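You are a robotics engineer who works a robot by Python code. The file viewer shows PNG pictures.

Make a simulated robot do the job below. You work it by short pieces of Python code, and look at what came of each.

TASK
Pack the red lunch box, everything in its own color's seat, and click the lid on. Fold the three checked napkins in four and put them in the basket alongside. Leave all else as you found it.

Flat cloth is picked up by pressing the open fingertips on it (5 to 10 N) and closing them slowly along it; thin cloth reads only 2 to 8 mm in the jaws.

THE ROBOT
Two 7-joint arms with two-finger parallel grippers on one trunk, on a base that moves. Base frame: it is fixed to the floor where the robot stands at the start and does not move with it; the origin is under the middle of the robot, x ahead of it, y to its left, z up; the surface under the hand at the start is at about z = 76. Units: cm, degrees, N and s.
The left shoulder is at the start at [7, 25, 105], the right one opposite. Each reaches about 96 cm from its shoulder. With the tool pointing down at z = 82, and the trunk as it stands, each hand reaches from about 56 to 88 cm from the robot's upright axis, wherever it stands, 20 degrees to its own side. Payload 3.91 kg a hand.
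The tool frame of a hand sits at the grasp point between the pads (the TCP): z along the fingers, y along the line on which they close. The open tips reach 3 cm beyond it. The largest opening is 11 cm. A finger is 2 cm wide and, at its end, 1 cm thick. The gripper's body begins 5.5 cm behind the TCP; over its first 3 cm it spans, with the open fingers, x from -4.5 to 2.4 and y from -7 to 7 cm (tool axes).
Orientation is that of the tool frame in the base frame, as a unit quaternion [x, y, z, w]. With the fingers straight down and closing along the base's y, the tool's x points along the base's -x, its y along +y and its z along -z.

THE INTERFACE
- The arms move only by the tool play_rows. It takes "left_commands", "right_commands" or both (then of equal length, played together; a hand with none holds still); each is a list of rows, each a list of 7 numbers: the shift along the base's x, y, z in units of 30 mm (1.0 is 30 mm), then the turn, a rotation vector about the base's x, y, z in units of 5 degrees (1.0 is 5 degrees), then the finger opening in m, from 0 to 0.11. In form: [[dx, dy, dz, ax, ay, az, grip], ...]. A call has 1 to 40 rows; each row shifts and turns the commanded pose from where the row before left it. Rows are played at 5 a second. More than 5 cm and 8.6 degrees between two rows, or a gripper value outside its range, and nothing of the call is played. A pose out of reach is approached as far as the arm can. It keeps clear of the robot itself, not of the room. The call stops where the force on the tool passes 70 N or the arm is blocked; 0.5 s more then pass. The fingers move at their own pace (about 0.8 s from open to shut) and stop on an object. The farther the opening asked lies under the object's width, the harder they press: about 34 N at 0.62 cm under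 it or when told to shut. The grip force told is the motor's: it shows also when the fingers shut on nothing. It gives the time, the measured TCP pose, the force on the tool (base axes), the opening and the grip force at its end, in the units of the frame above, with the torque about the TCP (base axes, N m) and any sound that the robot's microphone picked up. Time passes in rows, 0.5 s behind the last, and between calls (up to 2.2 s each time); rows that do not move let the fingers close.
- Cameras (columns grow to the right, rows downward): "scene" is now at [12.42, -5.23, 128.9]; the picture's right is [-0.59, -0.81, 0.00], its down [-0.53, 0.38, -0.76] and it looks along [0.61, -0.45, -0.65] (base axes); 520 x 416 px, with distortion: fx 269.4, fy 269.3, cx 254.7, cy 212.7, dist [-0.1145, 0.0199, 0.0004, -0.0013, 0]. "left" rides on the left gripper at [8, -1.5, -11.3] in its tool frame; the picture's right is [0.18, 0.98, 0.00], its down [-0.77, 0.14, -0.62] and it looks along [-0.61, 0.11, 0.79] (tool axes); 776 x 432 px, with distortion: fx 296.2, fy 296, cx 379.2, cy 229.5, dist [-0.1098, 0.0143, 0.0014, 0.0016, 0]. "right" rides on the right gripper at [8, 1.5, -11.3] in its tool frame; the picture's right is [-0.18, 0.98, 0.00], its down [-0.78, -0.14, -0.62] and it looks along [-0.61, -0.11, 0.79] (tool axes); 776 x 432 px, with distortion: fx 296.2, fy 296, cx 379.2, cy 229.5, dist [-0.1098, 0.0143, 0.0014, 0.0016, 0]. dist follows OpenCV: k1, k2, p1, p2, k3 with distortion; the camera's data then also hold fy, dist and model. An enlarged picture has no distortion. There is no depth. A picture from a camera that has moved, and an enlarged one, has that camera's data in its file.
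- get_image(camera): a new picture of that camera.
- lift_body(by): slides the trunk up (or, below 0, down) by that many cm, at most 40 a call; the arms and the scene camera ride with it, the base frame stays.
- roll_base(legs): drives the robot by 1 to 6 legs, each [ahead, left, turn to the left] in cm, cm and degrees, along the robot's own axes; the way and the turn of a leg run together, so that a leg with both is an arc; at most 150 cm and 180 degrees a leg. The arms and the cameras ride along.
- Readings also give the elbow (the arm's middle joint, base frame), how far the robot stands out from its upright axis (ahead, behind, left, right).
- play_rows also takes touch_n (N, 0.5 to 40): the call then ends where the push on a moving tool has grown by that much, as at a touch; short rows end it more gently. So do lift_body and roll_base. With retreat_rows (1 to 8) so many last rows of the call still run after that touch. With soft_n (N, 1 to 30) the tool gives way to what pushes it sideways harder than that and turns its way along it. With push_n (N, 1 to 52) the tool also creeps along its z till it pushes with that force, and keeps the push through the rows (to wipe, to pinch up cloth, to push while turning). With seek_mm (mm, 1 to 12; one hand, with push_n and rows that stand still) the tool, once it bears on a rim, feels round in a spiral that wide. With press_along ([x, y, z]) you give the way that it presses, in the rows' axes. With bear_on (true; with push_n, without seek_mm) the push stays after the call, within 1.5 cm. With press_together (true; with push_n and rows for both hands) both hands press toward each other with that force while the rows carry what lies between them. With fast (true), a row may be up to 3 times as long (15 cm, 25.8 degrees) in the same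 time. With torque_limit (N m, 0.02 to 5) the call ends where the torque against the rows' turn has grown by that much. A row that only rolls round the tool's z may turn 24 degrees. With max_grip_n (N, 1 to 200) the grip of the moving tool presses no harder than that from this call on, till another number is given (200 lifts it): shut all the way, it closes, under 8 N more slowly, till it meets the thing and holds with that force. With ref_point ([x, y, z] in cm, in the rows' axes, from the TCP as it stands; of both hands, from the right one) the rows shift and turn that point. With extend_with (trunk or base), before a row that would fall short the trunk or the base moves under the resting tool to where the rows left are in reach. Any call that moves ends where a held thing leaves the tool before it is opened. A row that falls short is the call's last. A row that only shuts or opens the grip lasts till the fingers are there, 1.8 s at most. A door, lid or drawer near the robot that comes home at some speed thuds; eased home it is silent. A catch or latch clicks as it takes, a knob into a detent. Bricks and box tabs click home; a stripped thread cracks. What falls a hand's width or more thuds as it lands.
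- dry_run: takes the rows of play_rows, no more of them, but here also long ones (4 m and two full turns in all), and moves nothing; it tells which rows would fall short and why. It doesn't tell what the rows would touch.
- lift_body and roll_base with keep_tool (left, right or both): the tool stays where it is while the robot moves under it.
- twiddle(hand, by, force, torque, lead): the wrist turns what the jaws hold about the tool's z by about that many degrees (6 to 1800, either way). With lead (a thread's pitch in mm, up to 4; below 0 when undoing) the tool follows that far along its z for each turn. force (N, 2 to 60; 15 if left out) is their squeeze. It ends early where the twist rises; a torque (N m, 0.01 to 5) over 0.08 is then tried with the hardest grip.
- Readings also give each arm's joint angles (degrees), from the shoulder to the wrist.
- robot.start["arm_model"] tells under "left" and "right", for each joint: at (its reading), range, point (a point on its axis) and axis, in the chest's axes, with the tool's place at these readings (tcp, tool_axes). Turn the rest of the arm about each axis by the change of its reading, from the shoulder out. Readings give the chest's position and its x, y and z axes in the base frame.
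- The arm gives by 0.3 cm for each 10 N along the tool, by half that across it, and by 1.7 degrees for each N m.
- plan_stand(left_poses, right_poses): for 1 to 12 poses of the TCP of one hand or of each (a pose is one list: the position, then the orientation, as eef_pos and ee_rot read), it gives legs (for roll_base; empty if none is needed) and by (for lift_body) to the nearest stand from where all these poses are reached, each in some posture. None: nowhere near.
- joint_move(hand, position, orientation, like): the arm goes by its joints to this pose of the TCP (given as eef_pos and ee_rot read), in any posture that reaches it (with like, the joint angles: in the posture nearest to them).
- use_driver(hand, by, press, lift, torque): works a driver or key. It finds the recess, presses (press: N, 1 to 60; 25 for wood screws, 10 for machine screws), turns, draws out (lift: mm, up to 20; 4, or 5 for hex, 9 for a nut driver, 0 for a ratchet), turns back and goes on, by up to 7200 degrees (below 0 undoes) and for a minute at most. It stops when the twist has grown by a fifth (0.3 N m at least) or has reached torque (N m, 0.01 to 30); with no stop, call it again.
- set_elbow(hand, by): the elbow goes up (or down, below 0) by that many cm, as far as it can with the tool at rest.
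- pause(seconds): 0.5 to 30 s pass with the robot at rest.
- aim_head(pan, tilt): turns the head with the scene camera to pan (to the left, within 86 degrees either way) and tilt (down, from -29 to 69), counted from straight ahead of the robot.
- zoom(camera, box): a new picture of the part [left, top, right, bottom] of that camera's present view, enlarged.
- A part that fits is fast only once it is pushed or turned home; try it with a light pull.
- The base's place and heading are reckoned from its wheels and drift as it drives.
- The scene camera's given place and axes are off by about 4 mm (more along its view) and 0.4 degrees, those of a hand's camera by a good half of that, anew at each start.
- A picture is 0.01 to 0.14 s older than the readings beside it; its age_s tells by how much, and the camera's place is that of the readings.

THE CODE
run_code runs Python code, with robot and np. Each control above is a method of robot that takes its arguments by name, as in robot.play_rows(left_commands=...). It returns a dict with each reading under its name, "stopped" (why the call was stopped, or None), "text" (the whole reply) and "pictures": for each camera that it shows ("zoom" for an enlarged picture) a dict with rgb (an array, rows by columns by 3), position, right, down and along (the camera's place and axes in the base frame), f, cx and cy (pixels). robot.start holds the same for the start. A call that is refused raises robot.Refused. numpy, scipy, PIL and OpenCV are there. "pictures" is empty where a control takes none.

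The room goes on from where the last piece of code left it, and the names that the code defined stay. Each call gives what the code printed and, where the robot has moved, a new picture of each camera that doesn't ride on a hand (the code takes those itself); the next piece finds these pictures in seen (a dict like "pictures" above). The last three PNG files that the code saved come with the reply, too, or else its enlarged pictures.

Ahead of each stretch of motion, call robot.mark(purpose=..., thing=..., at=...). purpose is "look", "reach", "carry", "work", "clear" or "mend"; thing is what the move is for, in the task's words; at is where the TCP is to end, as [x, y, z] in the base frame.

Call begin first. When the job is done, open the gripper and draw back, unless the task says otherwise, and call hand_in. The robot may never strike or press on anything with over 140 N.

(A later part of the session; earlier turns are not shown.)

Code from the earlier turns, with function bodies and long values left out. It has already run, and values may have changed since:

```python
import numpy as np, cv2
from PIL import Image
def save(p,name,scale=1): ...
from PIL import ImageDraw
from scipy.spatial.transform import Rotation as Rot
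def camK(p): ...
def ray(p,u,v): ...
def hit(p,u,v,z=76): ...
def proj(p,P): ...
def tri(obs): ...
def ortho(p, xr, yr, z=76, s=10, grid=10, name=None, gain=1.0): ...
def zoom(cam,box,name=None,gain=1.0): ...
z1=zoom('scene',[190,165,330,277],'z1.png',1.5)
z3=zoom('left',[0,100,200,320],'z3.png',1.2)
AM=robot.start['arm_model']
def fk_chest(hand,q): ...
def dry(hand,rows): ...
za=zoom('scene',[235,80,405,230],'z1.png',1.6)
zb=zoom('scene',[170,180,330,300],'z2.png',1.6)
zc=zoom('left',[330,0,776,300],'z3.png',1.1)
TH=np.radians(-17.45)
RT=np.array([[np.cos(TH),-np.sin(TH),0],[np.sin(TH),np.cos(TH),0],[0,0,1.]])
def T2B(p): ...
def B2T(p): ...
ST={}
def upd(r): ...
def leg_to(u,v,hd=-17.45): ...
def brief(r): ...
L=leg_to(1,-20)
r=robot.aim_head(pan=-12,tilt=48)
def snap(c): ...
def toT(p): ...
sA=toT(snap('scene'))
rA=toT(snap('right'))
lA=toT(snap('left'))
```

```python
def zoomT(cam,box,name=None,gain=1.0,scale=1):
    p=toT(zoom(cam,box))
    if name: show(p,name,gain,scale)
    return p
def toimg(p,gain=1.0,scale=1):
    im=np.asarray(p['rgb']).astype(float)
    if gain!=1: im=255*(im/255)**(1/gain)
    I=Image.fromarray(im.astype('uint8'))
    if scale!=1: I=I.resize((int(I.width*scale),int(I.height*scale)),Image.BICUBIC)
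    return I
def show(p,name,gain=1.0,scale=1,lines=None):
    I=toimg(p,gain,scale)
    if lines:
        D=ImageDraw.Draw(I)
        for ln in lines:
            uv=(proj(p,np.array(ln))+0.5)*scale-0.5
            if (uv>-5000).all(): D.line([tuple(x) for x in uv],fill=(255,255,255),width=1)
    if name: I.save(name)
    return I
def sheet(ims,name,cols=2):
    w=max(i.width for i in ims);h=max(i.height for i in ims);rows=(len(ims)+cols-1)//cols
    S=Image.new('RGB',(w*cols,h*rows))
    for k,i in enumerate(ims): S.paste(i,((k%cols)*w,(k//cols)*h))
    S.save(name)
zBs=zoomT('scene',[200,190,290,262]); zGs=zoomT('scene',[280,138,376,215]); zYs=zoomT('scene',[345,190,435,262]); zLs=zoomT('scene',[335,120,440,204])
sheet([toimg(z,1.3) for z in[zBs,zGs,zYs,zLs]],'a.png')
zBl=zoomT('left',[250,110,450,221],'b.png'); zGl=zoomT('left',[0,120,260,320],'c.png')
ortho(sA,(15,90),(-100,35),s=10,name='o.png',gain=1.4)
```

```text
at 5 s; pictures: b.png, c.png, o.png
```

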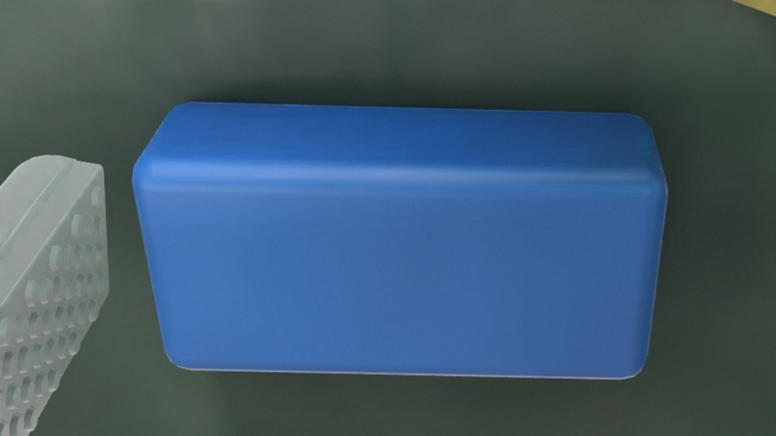

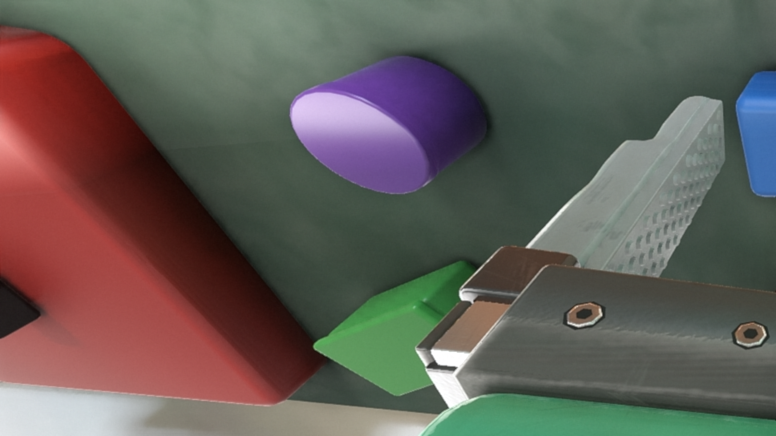

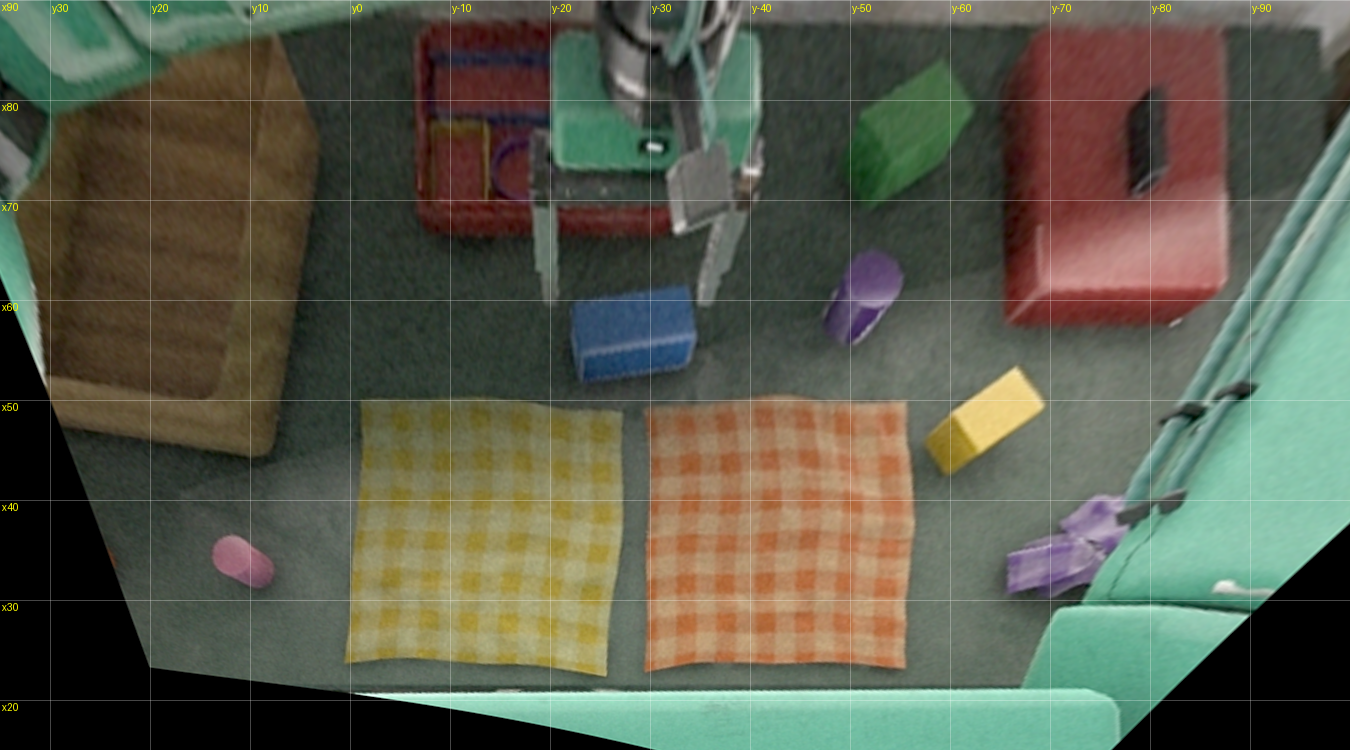

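View /workdir/runs/start0/a.png

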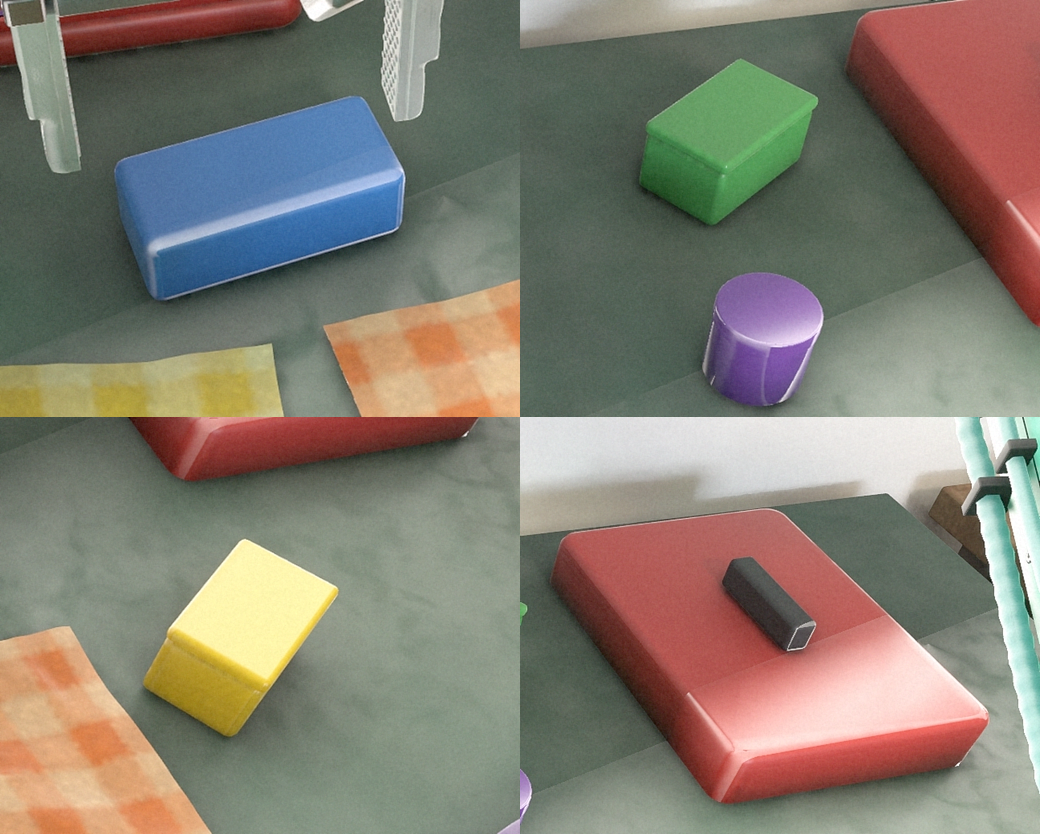

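```python
from scipy.optimize import least_squares
from scipy.spatial import ConvexHull
from scipy import ndimage as ndi
def seg(p,hue,dh=15,smin=90,vmin=25,seed=None):
    hsv=cv2.cvtColor(cv2.GaussianBlur(np.asarray(p['rgb']).astype('uint8'),(3,3),0),cv2.COLOR_RGB2HSV).astype(int)
    d=np.abs((hsv[...,0]-hue+90)%180-90)
    m=(d<dh)&(hsv[...,1]>smin)&(hsv[...,2]>vmin)
    m=ndi.binary_opening(m,iterations=1)
    lab,n=ndi.label(m)
    if seed is None: k=np.argmax(np.bincount(lab.ravel())[1:])+1
    else: k=lab[seed[1],seed[0]]
    return ndi.binary_fill_holes(lab==k)
def hullpts(m,step=4):
    c=max(cv2.findContours(m.astype('uint8'),cv2.RETR_EXTERNAL,cv2.CHAIN_APPROX_NONE)[0],key=len)
    h=cv2.convexHull(c)[:,0].astype(float); out=[]
    for a,b in zip(h,np.roll(h,-1,0)):
        n=max(1,int(np.linalg.norm(b-a)/step)); out+= [a+(b-a)*k/n for k in range(n)]
    return np.array(out)
def rz(a):
    a=np.radians(a); return np.array([[np.cos(a),-np.sin(a),0],[np.sin(a),np.cos(a),0],[0,0,1.]])
def rrect(L,W,r,n=5):
    P=[]
    for k,(sx,sy) in enumerate([(1,1),(-1,1),(-1,-1),(1,-1)]):
        for a in np.linspace(k*np.pi/2,(k+1)*np.pi/2,n): P.append([sx*(L/2-r)+r*np.cos(a),sy*(W/2-r)+r*np.sin(a)])
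    return np.array(P)
def ring(cu,cv_,yaw,L,W,z,r=0.3,n=5):
    P=rrect(L,W,min(r,L/2,W/2),n); P=np.c_[P,np.zeros(len(P))]@rz(yaw).T+[cu,cv_,z]
    return np.vstack([P,P[:1]])
def circ(cu,cv_,D,z): 
    a=np.linspace(0,2*np.pi,49); return np.c_[cu+D/2*np.cos(a),cv_+D/2*np.sin(a),np.full(49,z)]
def boxm(x,z0,r=0.4,e=0.15):
    cu,cv_,yaw,L,W,H=x
    return [ring(cu,cv_,yaw,L-2*e,W-2*e,z0,r),ring(cu,cv_,yaw,L,W,z0+e,r),ring(cu,cv_,yaw,L,W,z0+H-e,r),ring(cu,cv_,yaw,L-2*e,W-2*e,z0+H,r)]
def cylm(x,z0): return [circ(x[0],x[1],x[2],z0),circ(x[0],x[1],x[2],z0+x[3])]
def silres(p,pts,model):
    uv=proj(p,np.vstack(model)); eq=ConvexHull(uv).equations
    return (pts@eq[:,:2].T+eq[:,2]).max(1)
def fit(views,mf,x0):
    f=lambda x: np.concatenate([silres(p,pts,mf(x)) for p,pts in views])
    s=least_squares(f,x0,loss='soft_l1',diff_step=None,x_scale=1.0); return s.x,np.sqrt(np.mean(s.fun**2))
print('napkin corners',tri([(zBs,272,344),(lA,563/1.5,138/1.5)]),tri([(zBs,324,326),(lA,520/1.5,139/1.5)]))
print(tri([(zYs,68,209),(lA,64/1.5,93/1.5)]),tri([(zYs,68,209),(rA,898/1.5,367/1.5)]),tri([(sA,828/2,662/2),(rA,972/1.5,106/1.5)]))
ZT=75.8
vb=[(zBs,hullpts(seg(zBs,107,12,70))),(zBl,hullpts(seg(zBl,107,12,70)))]
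for v in (vb[:1],vb[1:],vb):
    xb,e=fit(v,lambda x:boxm(x,ZT,0.5,0.25),[55.5,-27.5,98,11,5,3.5]); print('blue',xb.round(2),e)
vg=[(zGs,hullpts(seg(zGs,62,12,100)))]
xg,e=fit(vg,lambda x:boxm(x,ZT),[74,-54,-55,8,5,4]); print('green',xg.round(2),e)
vy=[(zYs,hullpts(seg(zYs,26,6,100)))]
xy,e=fit(vy,lambda x:boxm(x,ZT),[47,-61,-55,6,4,4]); print('yellow',xy.round(2),e)
vp=[(zGs,hullpts(seg(zGs,135,15,35))),(zGl,hullpts(seg(zGl,135,15,35)))]
for v in (vp[:1],vp[1:],vp):
    xp,e=fit(v,lambda x:cylm(x,ZT),[58,-50,5,4.5]); print('purple',xp.round(2),e)
zbT=toT(zb)
xo,e=fit([(zbT,hullpts(seg(zbT,12,8,130)))],lambda x:cylm(x,ZT),[33.5,25,4.2,4.3]); print('orange',xo.round(2),e)
xk,e=fit([(zbT,hullpts(seg(zbT,167,12,35,seed=(418,240))))],lambda x:cylm(x,ZT),[33,9,3.5,4.3]); print('pink',xk.round(2),e)
sheet([show(zBs,None,1.3,1,boxm(xb,ZT)),show(zGs,None,1.3,1,boxm(xg,ZT)+cylm(xp,ZT)),show(zYs,None,1,1,boxm(xy,ZT)),show(zbT,None,1.3,1,cylm(xo,ZT)+cylm(xk,ZT))],'a.png')
ortho(toT(z1),(62,90),(-38,-2),z=77.6,s=28,grid=2,name='o.png',gain=1.6)
```

```text
napkin corners (array([ 48.89140316, -27.3928535 ,  75.66386997]), [0.06855199444186451, 0.06855199444187073]) (array([ 49.4000041 , -29.69330618,  75.54620489]), [0.12271245762993441, 0.12271245762995235])
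(array([ 49.25685693, -55.16096306,  77.2379467 ]), [0.42302328531295735, 0.4230232853129471]) (array([ 49.13054514, -55.10728248,  76.63712793]), [0.09005589608952282, 0.09005589608951407]) (array([ 23.05723755, -55.31126942,  76.11166098]), [0.03007577398487955, 0.030075773984886273])
blue [ 54.93 -27.95  99.05  11.16   5.16   3.84] 0.7891881536103171
Traceback (most recent call last):
  File "code10", line 47, in <module>
    xb,e=fit(v,lambda x:boxm(x,ZT,0.5,0.25),[55.5,-27.5,98,11,5,3.5]); print('blue',xb.round(2),e)
         ~~~^^^^^^^^^^^^^^^^^^^^^^^^^^^^^^^^^^^^^^^^^^^^^^^^^^^^^^^^^
  File "code10", line 41, in fit
    s=least_squares(f,x0,loss='soft_l1',diff_step=None,x_scale=1.0); return s.x,np.sqrt(np.mean(s.fun**2))
  File "code10", line 40, in <lambda>
    f=lambda x: np.concatenate([silres(p,pts,mf(x)) for p,pts in views])
                                ~~~~~~^^^^^^^^^^^^^
  File "code10", line 37, in silres
    uv=proj(p,np.vstack(model)); eq=ConvexHull(uv).equations
                                    ~~~~~~~~~~^^^^
scipy.spatial._qhull.QhullError: QH6421 qhull internal error (qh_maxsimplex): qh.MAXwidth required for qh_maxsimplex.  Used to estimate determinate

While executing:  | qhull i Qt
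Options selected for Qhull 2020.2.r 2020/08/31:
  run-id 1282595143  incidence  Qtriangulate  _pre-merge  _zero-centrum
  _max-width  0  Error-roundoff 8.6e-12  _one-merge 4.3e-11
  _near-inside 2.1e-10  Visible-distance 1.7e-11  U-max-coplanar 1.7e-11
  Width-outside 3.4e-11  _wide-facet 1e-10  _maxoutside 5.1e-11

A Qhull internal error has occurred.  Please send the input and output to
qhull_bug@qhull.org. If you can duplicate the error with logging ('T4z'), please
include the log file.
at 5 s; pictures: none, as the robot has not moved
```

```python
def fit(views,mf,x0,w=0.5):
    x0=np.array(x0,float)
    f=lambda d: np.concatenate([silres(p,pts,mf(x0+d)) for p,pts in views]+[w*d*0.3])
    s=least_squares(f,np.zeros(len(x0))+1e-3,loss='soft_l1',bounds=(-np.where(np.abs(x0)>8,25,2.5),np.where(np.abs(x0)>8,25,2.5))); return x0+s.x,np.sqrt(np.mean(s.fun**2))
for v in (vb[:1],vb[1:],vb):
    xb,e=fit(v,lambda x:boxm(x,ZT,0.5,0.25),[55,-27.9,98,11,5,3.8]); print('blue',xb.round(2),e)
vg=[(zGs,hullpts(seg(zGs,62,12,100)))]
xg,e=fit(vg,lambda x:boxm(x,ZT),[74,-54,-55,8,5,4]); print('green',xg.round(2),e)
vy=[(zYs,hullpts(seg(zYs,26,6,100)))]
xy,e=fit(vy,lambda x:boxm(x,ZT),[47,-61,-55,6,4,4]); print('yellow',xy.round(2),e)
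vp=[(zGs,hullpts(seg(zGs,135,15,35))),(zGl,hullpts(seg(zGl,135,15,35)))]
for v in (vp[:1],vp[1:],vp):
    xp,e=fit(v,lambda x:cylm(x,ZT),[58,-50,5,4.5]); print('purple',xp.round(2),e)
zbT=toT(zb)
xo,e=fit([(zbT,hullpts(seg(zbT,12,8,130)))],lambda x:cylm(x,ZT),[33.5,25,4.2,4.3]); print('orange',xo.round(2),e)
xk,e=fit([(zbT,hullpts(seg(zbT,167,12,35,seed=(418,240))))],lambda x:cylm(x,ZT),[33,9,3.5,4.3]); print('pink',xk.round(2),e)
sheet([show(zBs,None,1.3,1,boxm(xb,ZT)),show(zGs,None,1.3,1,boxm(xg,ZT)+cylm(xp,ZT)),show(zYs,None,1,1,boxm(xy,ZT)),show(zbT,None,1.3,1,cylm(xo,ZT)+cylm(xk,ZT))],'a.png')
ortho(toT(z1),(62,90),(-38,-2),z=77.6,s=28,grid=2,name='o.png',gain=1.6)
ortho(toT(z3),(62,90),(-38,-2),z=77.6,s=28,grid=2,name='o2.png',gain=1.3)
```

```text
blue [ 54.93 -27.95  99.05  11.16   5.16   3.84] 0.776814457463364
blue [ 55.26 -28.25  99.13  11.46   5.28   3.88] 0.5905702259039235
blue [ 55.31 -28.25  99.18  11.52   5.38   3.73] 3.5603753058973764
green [ 73.44 -53.94 -56.84   8.92   5.46   4.35] 0.43191995886514245
yellow [ 46.24 -61.63 -55.49   7.76   4.46   3.01] 9.346558827991489
purple [ 58.14 -49.95   4.97   4.43] 1.3601765643121224
purple [ 58.72 -51.01   5.29   4.41] 0.9781168417281543
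purple [ 58.06 -50.     4.92   5.39] 6.128038867541181
orange [33.87 25.39  4.2   3.77] 0.7254193705741738
pink [33.15  9.24  3.48  3.42] 0.9670657989328311
at 5 s; pictures: a.png, o.png, o2.png
```

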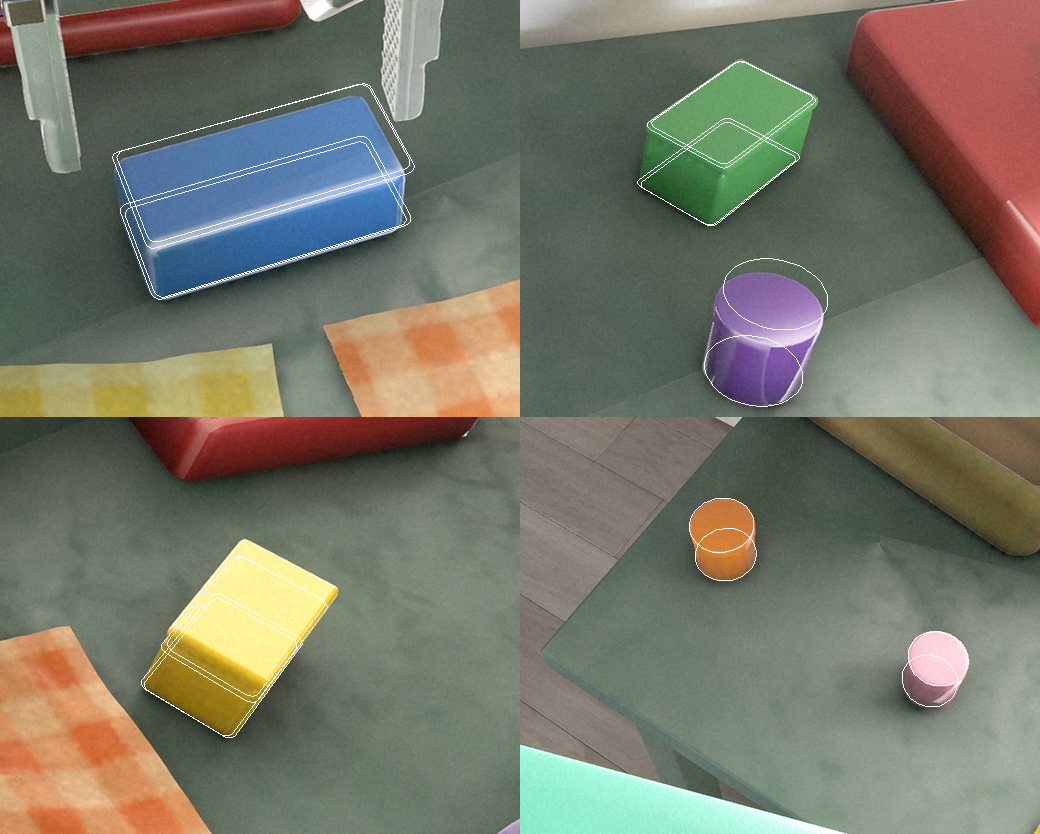

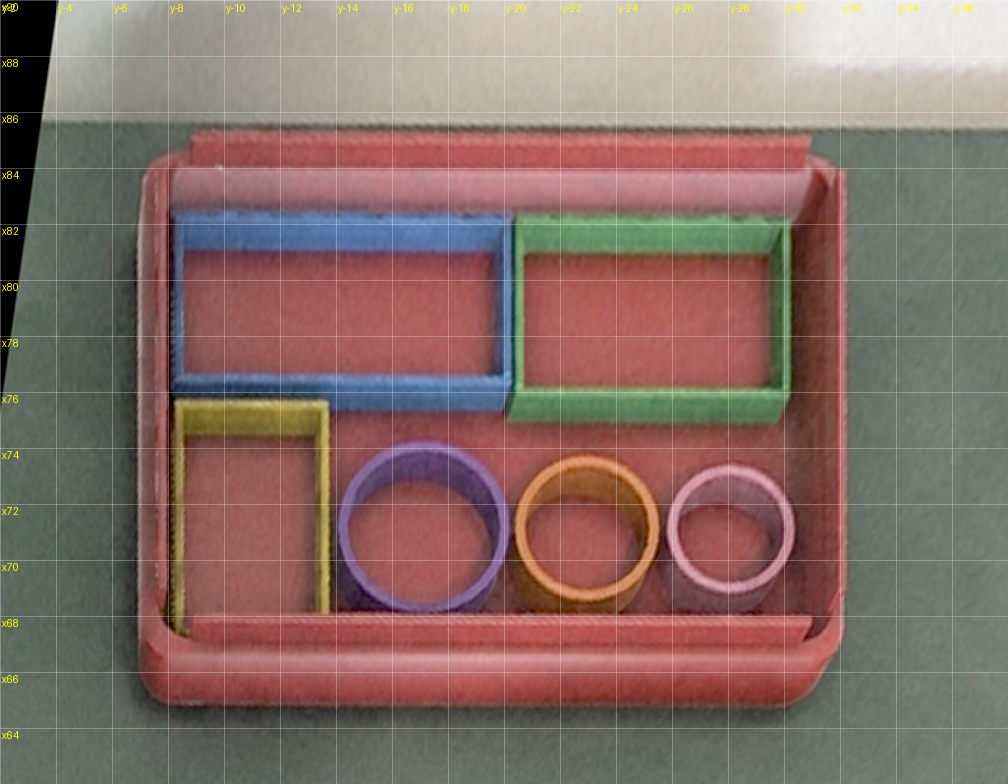

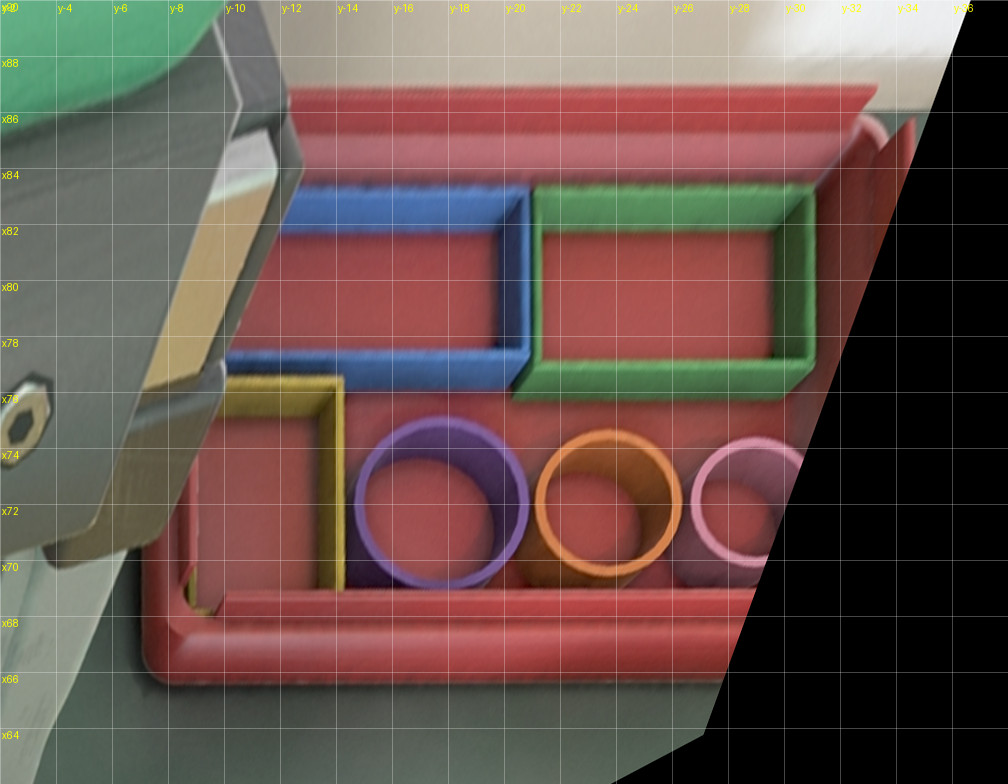

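```python
from scipy.spatial.transform import Slerp
R0=np.diag([-1.,1.,-1.])
def ori(yaw,pitch=0,roll=0):
    # table frame; pitch>0: fingers lean forward (+u); roll>0: fingers lean to the left (+v)
    return Rot.from_euler('y',-pitch,degrees=True).as_matrix()@Rot.from_euler('x',roll,degrees=True).as_matrix()@rz(yaw)@R0
def pose(h):
    return B2T(ST[h+'_eef_pos']), RT.T@Rot.from_quat(ST[h+'_ee_rot']).as_matrix()
def yawof(h):
    R=pose(h)[1]; return np.degrees(np.arctan2(-R[0,1],R[1,1]))
GR={'left':0.11,'right':0.11}
def plan(h,wps,v=4.0,w=7.5,sm=2.0,start=None):
    # wps: (pos, R or yaw or None, grip or None [, speed])
    p,R=pose(h) if start is None else start; g=GR[h]
    Ps=[p];Rs=[R];Gs=[g];T=[0.]
    for wp in wps:
        q=np.array(wp[0],float) if wp[0] is not None else Ps[-1]
        Rq=wp[1] if len(wp)>1 else None
        Rq=Rs[-1] if Rq is None else (ori(Rq) if np.isscalar(Rq) else Rq)
        gq=wp[2] if len(wp)>2 and wp[2] is not None else Gs[-1]
        vv=wp[3] if len(wp)>3 else v
        ang=np.degrees(Rot.from_matrix(Rq@Rs[-1].T).magnitude())
        T.append(T[-1]+max(np.linalg.norm(q-Ps[-1])/vv,ang/w,abs(gq-Gs[-1])/0.03,1e-3)); Ps.append(q);Rs.append(Rq);Gs.append(gq)
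    return dict(T=np.array(T),P=np.array(Ps),R=Rot.from_matrix(np.array(Rs)),G=np.array(Gs),sm=sm)
def sample(pl,n=None):
    T=pl['T'];sm=pl['sm']; tot=T[-1]+sm
    if n is None: n=int(np.ceil(tot-1e-6))
    sl=Slerp(T,pl['R']); P=[];R=[];G=[]
    for t in np.linspace(0,tot,n+1):
        ts=np.clip(np.linspace(t-sm,t,9),0,T[-1])
        P.append([np.interp(ts,T,pl['P'][:,k]).mean() for k in range(3)]); R.append(sl(ts).mean()); G.append(np.interp(ts,T,pl['G']).mean())
    rows=[]
    for i in range(n):
        d=T2B(np.array(P[i+1])-P[i])/3; a=T2B(np.degrees((R[i+1]*R[i].inv()).as_rotvec()))/5
        rows.append([float(x) for x in (*d,*a,np.clip(G[i+1],0,0.11))])
    return rows
def still(g,n): return [[0,0,0,0,0,0,float(g)] for _ in range(n)]
def mk(left=None,right=None,sync=False,hold=0,**kw):
    pls={h:plan(h,w,**kw) for h,w in(('left',left),('right',right)) if w is not None}
    rows={h:sample(p) for h,p in pls.items()}
    n=max(len(r) for r in rows.values())
    if sync: rows={h:sample(p,n) for h,p in pls.items()}
    return {h+'_commands':r+still(r[-1][6],n-len(r)+hold) for h,r in rows.items()}
def play(c,quiet=False,**kw):
    r=robot.play_rows(**c,**kw)
    for h in GR:
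        if h+'_commands' in c: GR[h]=c[h+'_commands'][-1][6]
    if quiet: upd(r)
    else: brief(r)
    return r
def test(c):
    try: t=robot.dry_run(**c)['text']
    except robot.Refused as e: t='REF '+str(e)
    print(len(list(c.values())[0]),'rows:',t); return t.startswith('every row')
def mark(purpose,thing,at=None):
    if at is None: robot.mark(purpose=purpose,thing=thing)
    else: robot.mark(purpose=purpose,thing=thing,at=[float(x) for x in T2B(at)])
c=mk(left=[((55.1,-28.1,87.5),-80.9,0.08)],right=[((55,-66,97),-40,0.09),((73.4,-53.9,88.5),-56.8,0.085)])
test(c)
test(mk(left=[((55.1,-28.1,87.5),-80.9,0.08),((55.1,-28.1,81.7),),((55.1,-28.1,88),),((79.6,-14.3,86),-90),((79.6,-14.3,82),)]))
test(mk(right=[((55,-66,97),-40,0.09),((73.4,-53.9,82),-56.8,0.085),((73.4,-53.9,88),),((79.6,-25.3,88),-90),((79.6,-25.3,82),)],v=5))
```

```text
18 rows: left hand would fall short: row 12 (row 12: joint 7 at its end (1 is at the shoulder); short by 0.2 cm and 4.0 degrees; another posture of the arm reaches the last pose; with extend_with the robot looks for a place from which the rows are in reach)
right hand would fall short: row 10, 11, 12, 13, 14, 15, 16, 17, 18 (row 10: the arm would meet the other arm; short by 3.9 cm and 4.0 degrees; another posture of the arm reaches the last pose; with extend_with the robot looks for a place from which the rows are in reach)
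24 rows: left hand would fall short: row 12, 13, 15, 16, 17, 18, 19, 20, 21, 22, 23 (row 12: joint 7 at its end (1 is at the shoulder); short by 1.3 cm and 4.0 degrees; another posture of the arm reaches the last pose; with extend_with the robot looks for a place from which the rows are in reach)
24 rows: right hand would fall short: row 12, 13, 14, 15, 16, 17, 18, 19, 20, 21, 22, 23 (row 12: the arm would meet the robot's body; short by 1.8 cm and 1.0 degrees; another posture of the arm reaches the last pose; with extend_with the robot looks for a place from which the rows are in reach)
at 5 s; pictures: scene
```

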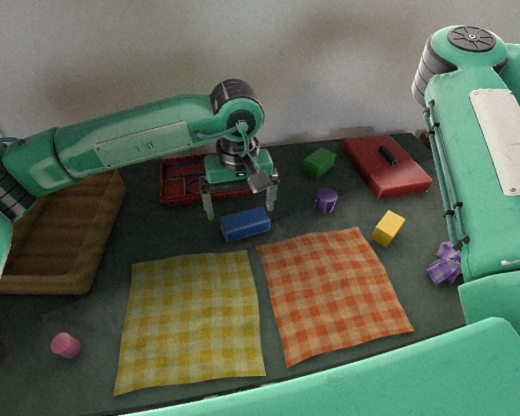

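```python
def chestT():
    return B2T(ST['chest position']), RT.T@np.array(ST['chest axes']).T
def fkT(h,q,ch=None):
    c,Rc=chestT() if ch is None else ch
    P,R,pts,axs=fk_chest(h,q); return c+Rc@P,Rc@R,pts@Rc.T+c
def ik(h,P,R,q0,ch=None,wq=0.01,elb=None):
    rg=np.array(AM[h]['range']); q0=np.clip(np.array(q0,float),rg[:,0]+2.1,rg[:,1]-2.1)
    def f(q):
        p,r,pts=fkT(h,q,ch)
        e=[p-P,np.degrees(Rot.from_matrix(r@R.T).as_rotvec())*0.5,wq*(q-q0)]
        if elb is not None: e.append([0.2*(pts[3][2]-elb)])
        return np.concatenate(e)
    s=least_squares(f,q0,bounds=(rg[:,0]+2,rg[:,1]-2)); return s.x,np.linalg.norm(s.fun[:6])
for h in GR: print(h,fkT(h,ST[h+'_joint angles'])[0].round(2),pose(h)[0].round(2))
def rep(h,P,R,q0,**k):
    q,e=ik(h,np.array(P,float),ori(R) if np.isscalar(R) else R,q0,**k); print(h,P,'q',q.round(0),'err %.2f'%e,'elbow',fkT(h,q,k.get('ch'))[2][3].round(0)); return q
q=ST['left_joint angles']
for P,y in [((55.1,-28.1,81.7),99),((79.6,-14.3,86),90),((79.6,-14.3,82),90),((33.9,25.4,81.5),90),((71.4,-23,82),90),((33.2,9.2,81.5),90),((71.4,-28.3,82),90)]: q=rep('left',P,y,q)
q=[90,20,-85,60,-90,90,0]
for P,y in [((73.4,-53.9,88),-57),((73.4,-53.9,82),-57),((79.6,-25.3,86),-90),((46.3,-61.6,82),-55),((71.8,-11.2,82),0),((58.2,-50,82),-90),((71.4,-17.2,82),-90),((70,-75,84),0),((75.5,-19.4,86),-90)]: q=rep('right',P,y,q)
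print('elbow-in posture')
q=ST['right_joint angles']
for P,y in [((73.4,-53.9,88),123),((79.6,-25.3,86),90),((46.3,-61.6,82),125),((71.8,-11.2,82),180)]: q=rep('right',P,y,q)
```

```text
left [ 50.78 -26.58  90.59] [ 51.12 -26.71  90.33]
right [ 21.99 -86.04  99.35] [ 22.32 -86.17  99.12]
left (55.1, -28.1, 81.7) q [  79.    7.  -83.   89. -101.   96.   -0.] err 0.02 elbow [47.  8. 97.]
left (79.6, -14.3, 86) q [ 87.   3. -80.  38. -99.  93. -55.] err 0.05 elbow [ 48.   5. 103.]
left (79.6, -14.3, 82) q [  84.    3.  -81.   37. -100.   90.  -56.] err 0.00 elbow [ 48.   5. 101.]
left (33.9, 25.4, 81.5) q [ 79. 100. -89. 135. -95.  82. -55.] err 0.03 elbow [  3.  44. 106.]
left (71.4, -23, 82) q [ 86.   4. -89.  58. -94.  89. -36.] err 0.05 elbow [ 48.   6. 102.]
left (33.2, 9.2, 81.5) q [ 82.  75. -92. 142. -96.  86. -23.] err 2.51 elbow [ 20.  43. 103.]
left (71.4, -28.3, 82) q [ 86.  -4. -89.  50. -94.  88. -37.] err 0.07 elbow [ 48.   0. 102.]
right (73.4, -53.9, 88) q [ 90.  41. -87.  69. -91.  93. -95.] err 0.02 elbow [ 40. -70. 105.]
right (73.4, -53.9, 82) q [ 86.  41. -88.  68. -93.  88. -95.] err 0.00 elbow [ 40. -70. 103.]
right (79.6, -25.3, 86) q [ 89.   3. -88.  38. -92.  91. -55.] err 0.02 elbow [ 48. -45. 105.]
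right (46.3, -61.6, 82) q [ 85.  80. -91. 121. -94.  85. -84.] err 0.03 elbow [ 17. -84. 104.]
right (71.8, -11.2, 82) q [  87.   -5.  -91.   47.  -92.   87. -127.] err 0.07 elbow [ 48. -39. 103.]
right (58.2, -50, 82) q [ 85.  55. -89. 104. -94.  87. -41.] err 0.04 elbow [ 33. -77. 103.]
right (71.4, -17.2, 82) q [ 86.   4. -89.  58. -94.  88. -36.] err 0.03 elbow [ 48. -46. 102.]
right (70, -75, 84) q [  89.   56.  -92.   64.  -90.   87. -170.] err 1.46 elbow [ 32. -77. 105.]
right (75.5, -19.4, 86) q [ 91.   2. -92.  47. -88.  89. -44.] err 0.03 elbow [ 48. -44. 105.]
elbow-in posture
right (73.4, -53.9, 88) q [108. -21. 120.  69.  65.  75.  17.] err 0.03 elbow [ 45. -32. 116.]
right (79.6, -25.3, 86) q [ 99. -21. 145.  21.  39.  83.  98.] err 1.94 elbow [ 46. -32. 109.]
right (46.3, -61.6, 82) q [132.  -8. 145. 120.  59.  36. -19.] err 0.09 elbow [ 39. -41. 131.]
right (71.8, -11.2, 82) q [ 88. -21. 145.   4.  43.  90.  19.] err 9.53 elbow [ 46. -32. 102.]
at 5 s; pictures: none, as the robot has not moved
```

```python
q0=np.array(ST['right_joint angles']); q1=np.array([90,41,-87,69,-91,93,-95.])
for s in np.linspace(0,1,11):
    P,R,pts=fkT('right',q0+(q1-q0)*s); print(round(s,1),'tcp',P.round(0),'elbow',pts[3].round(0),'wrist',pts[5].round(0))
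for yaw in(123.2,-56.8):
  for pit in (0,30):
    test(mk(right=[((55,-70,102),ori(yaw*0.6,pit),0.09),((73.4,-53.9,88.5),yaw,0.085)]))
test(mk(left=[((55.1,-28.1,87.5),99.1,0.08),((55.1,-28.1,81.7),),((55.1,-28.1,88),),((79.6,-14.3,86),90),((79.6,-14.3,82),)]))
```

```text
0.0 tcp [ 22. -86.  99.] elbow [ 45. -57. 116.] wrist [ 22. -86. 118.]
0.1 tcp [ 15. -86. 110.] elbow [ 44. -58. 115.] wrist [ 21. -85. 128.]
0.2 tcp [ 11. -81. 122.] elbow [ 44. -60. 115.] wrist [ 23. -81. 137.]
0.3 tcp [ 11. -73. 134.] elbow [ 44. -61. 114.] wrist [ 27. -75. 144.]
0.4 tcp [ 16. -61. 142.] elbow [ 43. -62. 113.] wrist [ 33. -68. 148.]
0.5 tcp [ 26. -49. 145.] elbow [ 43. -64. 112.] wrist [ 40. -61. 149.]
0.6 tcp [ 39. -39. 142.] elbow [ 43. -65. 111.] wrist [ 49. -55. 146.]
0.7 tcp [ 52. -34. 132.] elbow [ 42. -66. 109.] wrist [ 58. -51. 140.]
0.8 tcp [ 64. -35. 118.] elbow [ 42. -67. 108.] wrist [ 65. -49. 130.]
0.9 tcp [ 71. -42. 102.] elbow [ 41. -68. 107.] wrist [ 71. -50. 119.]
1.0 tcp [ 73. -54.  88.] elbow [ 40. -70. 105.] wrist [ 73. -54. 107.]
19 rows: every row is in reach
21 rows: right hand would fall short: row 14, 15, 16, 17, 18, 19, 20, 21 (row 14: the arm would meet the robot's body; short by 2.2 cm and 4.0 degrees; another posture of the arm reaches the last pose; with extend_with the robot looks for a place from which the rows are in reach)
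19 rows: right hand would fall short: row 15, 16, 17, 18, 19 (row 15: the arm would meet the robot's body; short by 0.6 cm and 1.0 degrees; another posture of the arm reaches the last pose; with extend_with the robot looks for a place from which the rows are in reach)
19 rows: right hand would fall short: row 16, 17, 18, 19 (row 16: the arm would meet the robot's body; short by 2.9 cm and 4.0 degrees; another posture of the arm reaches the last pose; with extend_with the robot looks for a place from which the rows are in reach)
27 rows: every row is in reach
at 5 s; pictures: scene
```

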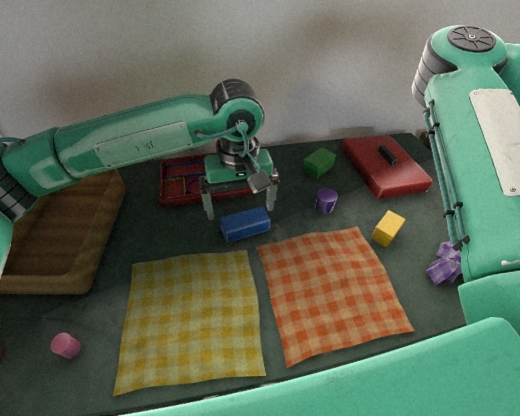

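```python
mark("reach","blue box",(55.1,-28.1,86))
r=play(mk(left=[((55.1,-28.1,86),99.1,0.08)],w=8.2))
l1=toT(snap('left')); save(l1,'l.png',2)
s1=zoomT('scene',[200,170,310,258],'s.png',1.3,1.5)
print(pose('left'),yawof('left'))
```

```text
t 9.2 stopped: None
left T [ 55.01 -28.1   86.11] F [0.0, 0.2, -0.1] tq [-0.03, -0.01, 0.01] gap 8.11 gf 0.1 q [85.4, 7.7, -84.0, 90.7, -94.6, 95.3, 1.6]
right T [ 22.32 -86.17  99.12] F [0.1, -0.1, -0.1] tq [0.02, 0.01, 0.01] gap 11.0 gf 0.0 q [106.2, 14.5, 75.7, 114.4, 71.5, 92.5, 48.4]
left joints allow a turn about the tool's z of: [170.0, -170.0]
(array([ 55.00729373, -28.09786711,  86.11      ]), array([[ 1.60940119e-01, -9.86960338e-01, -2.75115428e-03],
       [-9.86964152e-01, -1.60938920e-01, -6.53171269e-04],
       [ 2.01886338e-04,  2.82041211e-03, -9.99996002e-01]])) 99.26143586564427
at 9 s; pictures: scene, l.png, s.png
```

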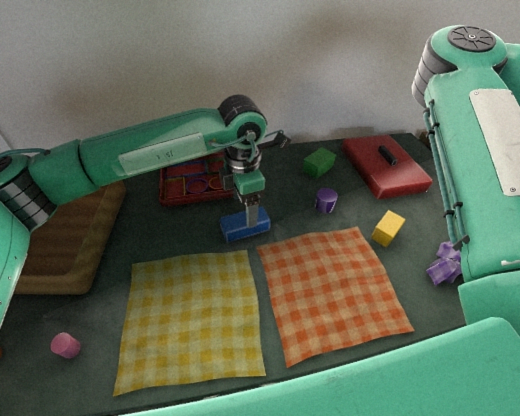

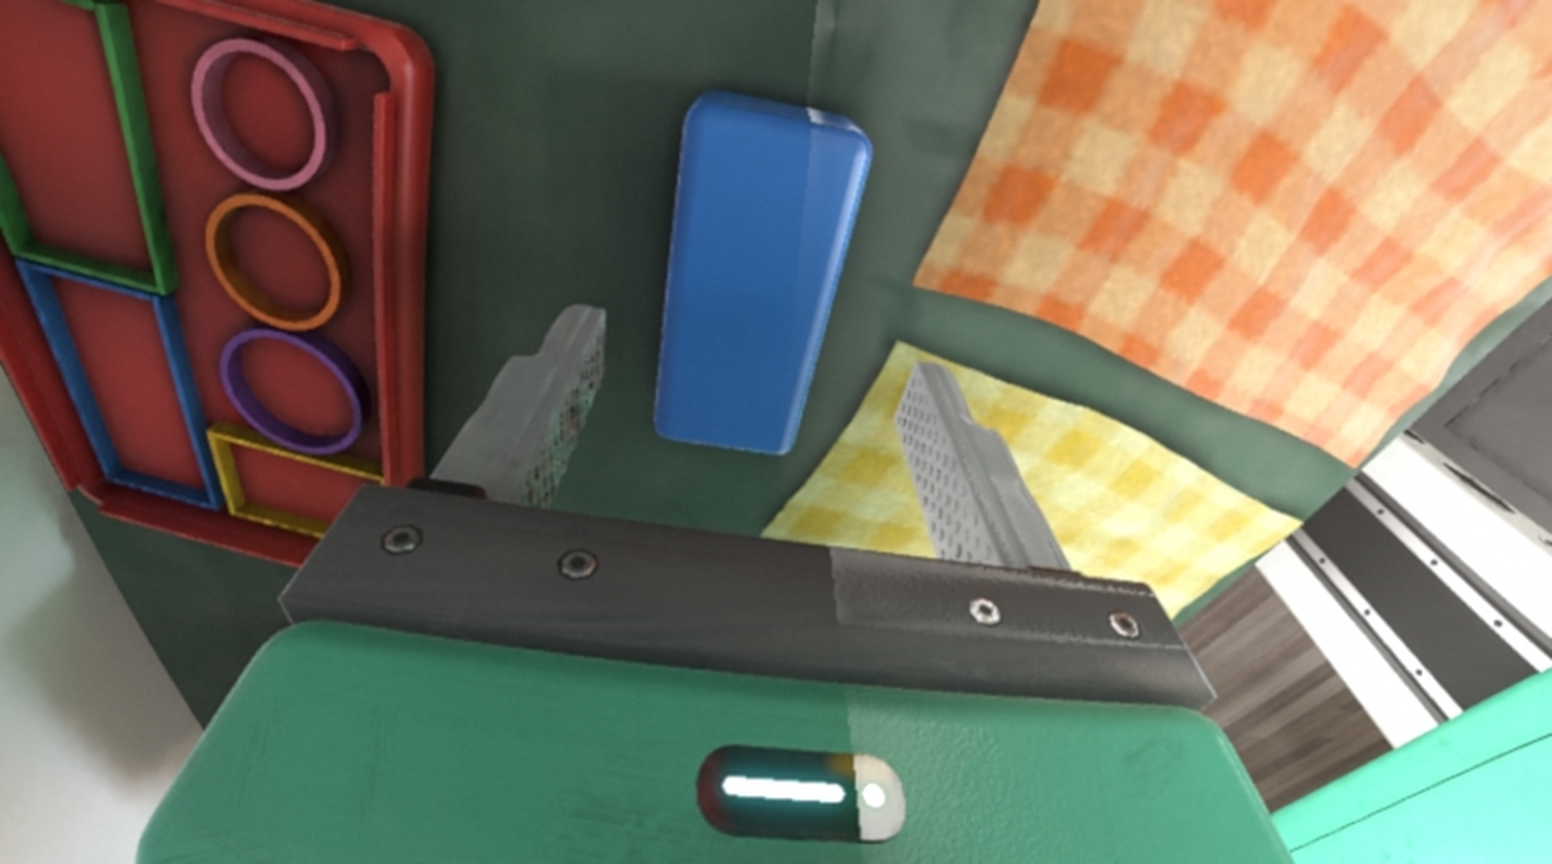

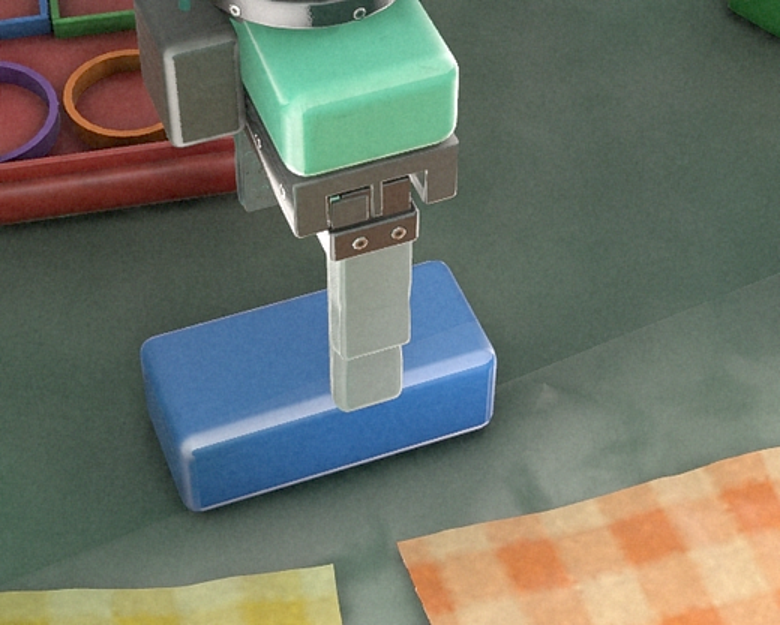

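```python
zB2=zoomT('left',[260,30,500,245])
v2=(zB2,hullpts(seg(zB2,107,12,70)))
for v in ([v2],):
    for z0 in (75.8,76.3):
        x,e=fit(v,lambda x:boxm(x,z0,0.5,0.25),[55,-27.9,99,11.2,5.15,3.85]); print('blue',z0,x.round(2),e)
x,e=fit([v2,vb[1]],lambda x:boxm(x[:6],76+x[6],0.5,0.25),[55,-27.9,99,11.2,5.15,3.85,0.2]); print('blue2',x.round(2),e)
xb2=x
def fingers(h,gap=None,P=None):
    p,R=pose(h) if P is None else P; g=ST[h+'_finger_gap'] if gap is None else gap; out=[]
    for s in(-1,1):
        out.append([p+R@np.array([a,s*g/2,b]) for a,b in[(1,-2),(1,3),(-1,3),(-1,-2)]])
        out.append([p+R@np.array([a,s*(g/2+b),3]) for a,b in[(1,0),(1,1),(-1,1),(-1,0)]])
    return out
show(zB2,'a.png',1.2,2,boxm(x[:6],76+x[6],0.5,0.25)+fingers('left'))
print('corners',tri([(l1,916/2,286/2),(lA,520/1.5,139/1.5)]),tri([(l1,897/2,341/2),(lA,563/1.5,138/1.5)]))
zS=zoomT('left',[0,0,240,290]); 
ortho(l1,(62,90),(-38,-2),z=77.4,s=28,grid=2,name='o.png',gain=1.4)
show(s1,'s.png',1.3,2,fingers('left'))
```

```text
blue 75.8 [ 55.54 -28.49  99.04  11.11   5.21   4.49] 0.5845950678995143
blue 76.3 [ 55.58 -28.64  99.04  10.89   5.11   4.35] 0.5714690994547037
blue2 [ 55.42 -28.24  99.12  11.61   5.44   3.77  -0.42] 1.2867905702173608
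corners (array([ 49.2661917 , -29.79731989,  75.98453495]), [0.011897513015916546, 0.011897513015919564]) (array([ 48.83039823, -27.44912715,  75.88761404]), [0.018183196681289728, 0.018183196681289322])
at 9 s; pictures: a.png, o.png, s.png
```

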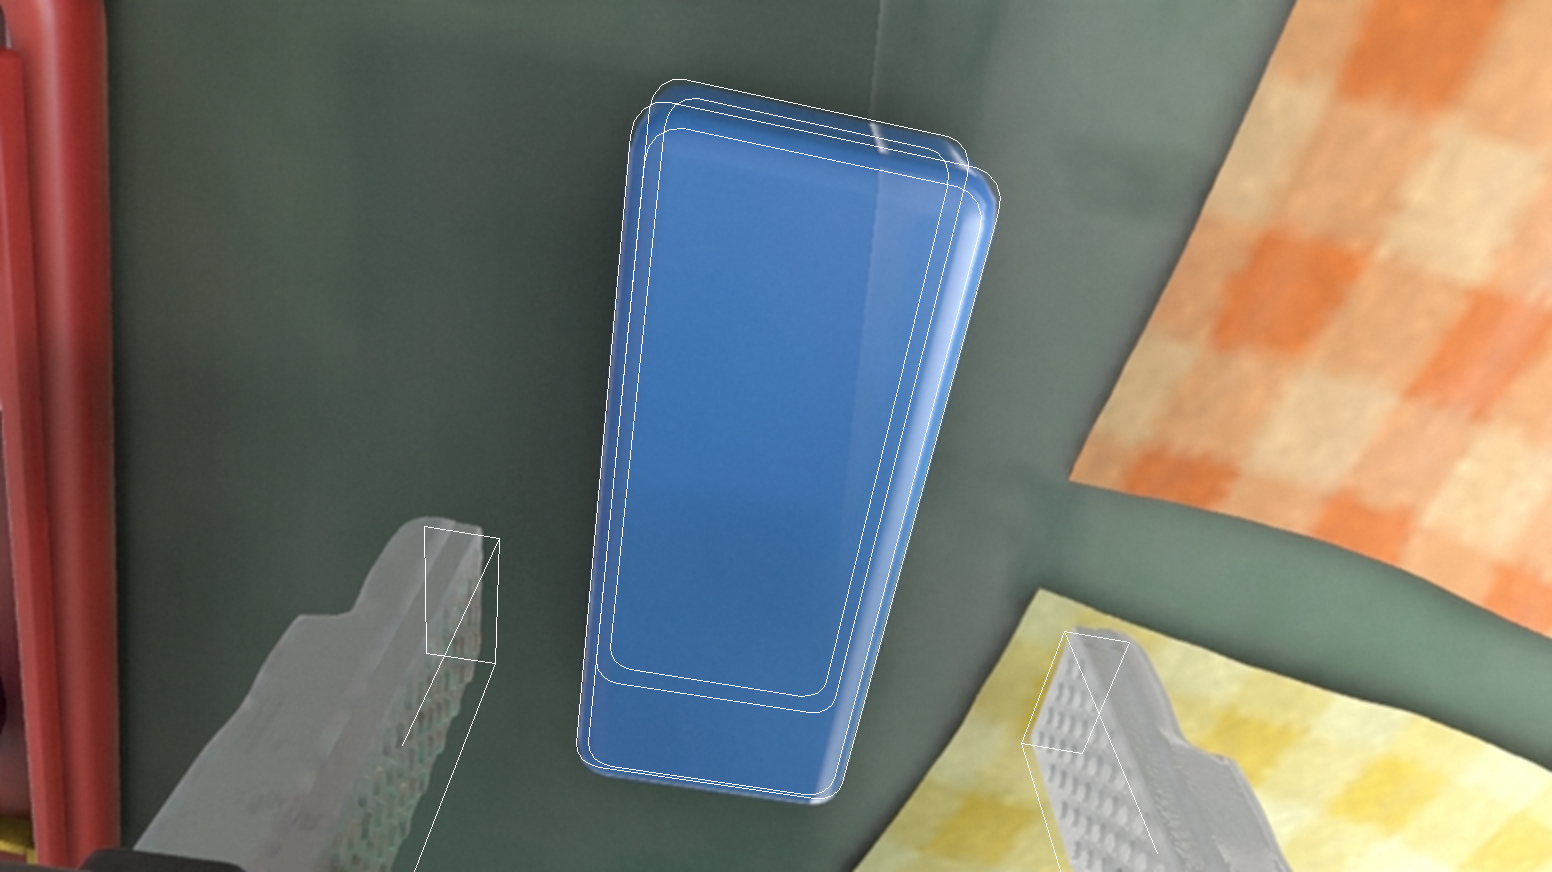

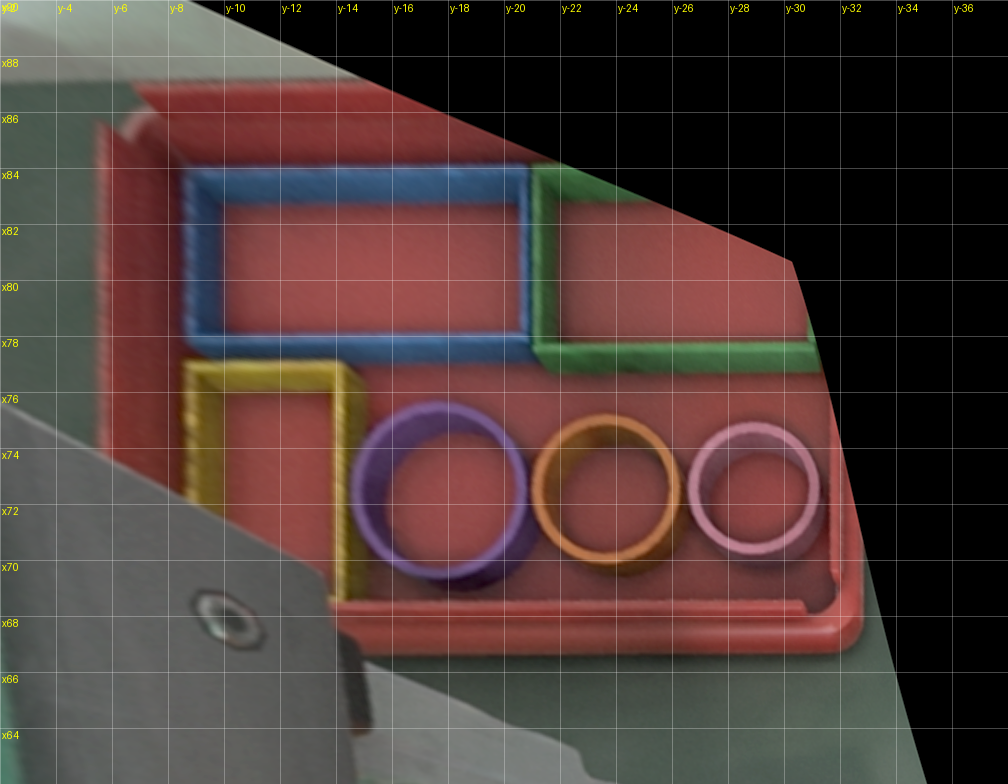

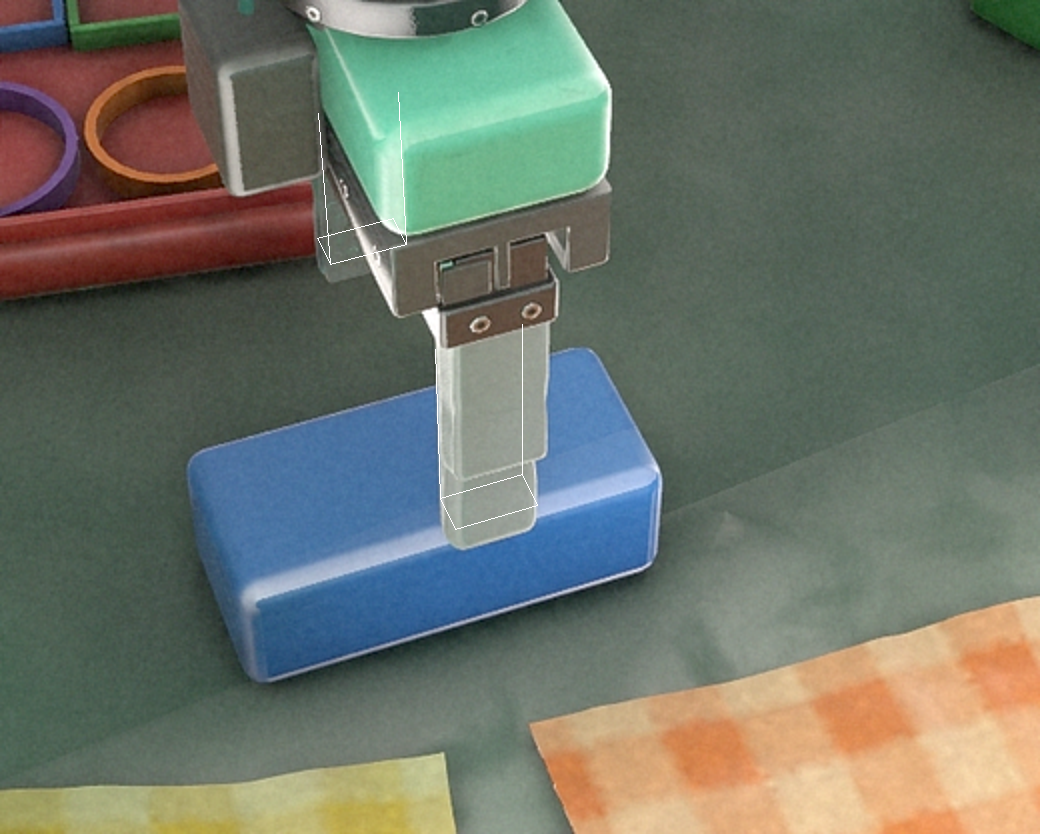

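```python
mark("reach","blue box",(55.35,-28.2,81.3))
r=play(mk(left=[((55.35,-28.2,81.3),99.1,0.07)],v=2.5))
r=play({'left_commands':still(0.0,3)},max_grip_n=15)
gB=pose('left')
l2=zoomT('left',[260,30,500,300],'l.png',1.2,1.5)
```

```text
t 10.5 stopped: None
left T [ 55.31 -28.11  81.27] F [-0.1, -0.2, 0.2] tq [0.02, -0.02, 0.01] gap 7.1 gf 0.0 q [82.1, 7.6, -87.0, 89.7, -98.2, 91.9, 0.5]
right T [ 22.32 -86.17  99.12] F [0.1, 0.0, -0.1] tq [0.01, 0.02, 0.01] gap 11.0 gf 0.0 q [106.2, 14.5, 75.7, 114.4, 71.5, 92.5, 48.4]
left joints allow a turn about the tool's z of: [170.0, -180.0]
t 12.2 stopped: None
left T [ 55.3  -28.19  81.27] F [-0.3, -0.5, 0.3] tq [0.07, -0.05, 0.0] gap 5.17 gf 13.1 q [82.1, 7.5, -87.1, 89.6, -98.3, 92.0, 0.6]
right T [ 22.32 -86.18  99.11] F [0.3, -0.4, -0.2] tq [0.07, 0.03, 0.02] gap 11.0 gf 0.0 q [106.2, 14.5, 75.7, 114.4, 71.5, 92.5, 48.4]
left joints allow a turn about the tool's z of: [170.0, -180.0]
at 12 s; pictures: scene, l.png
```

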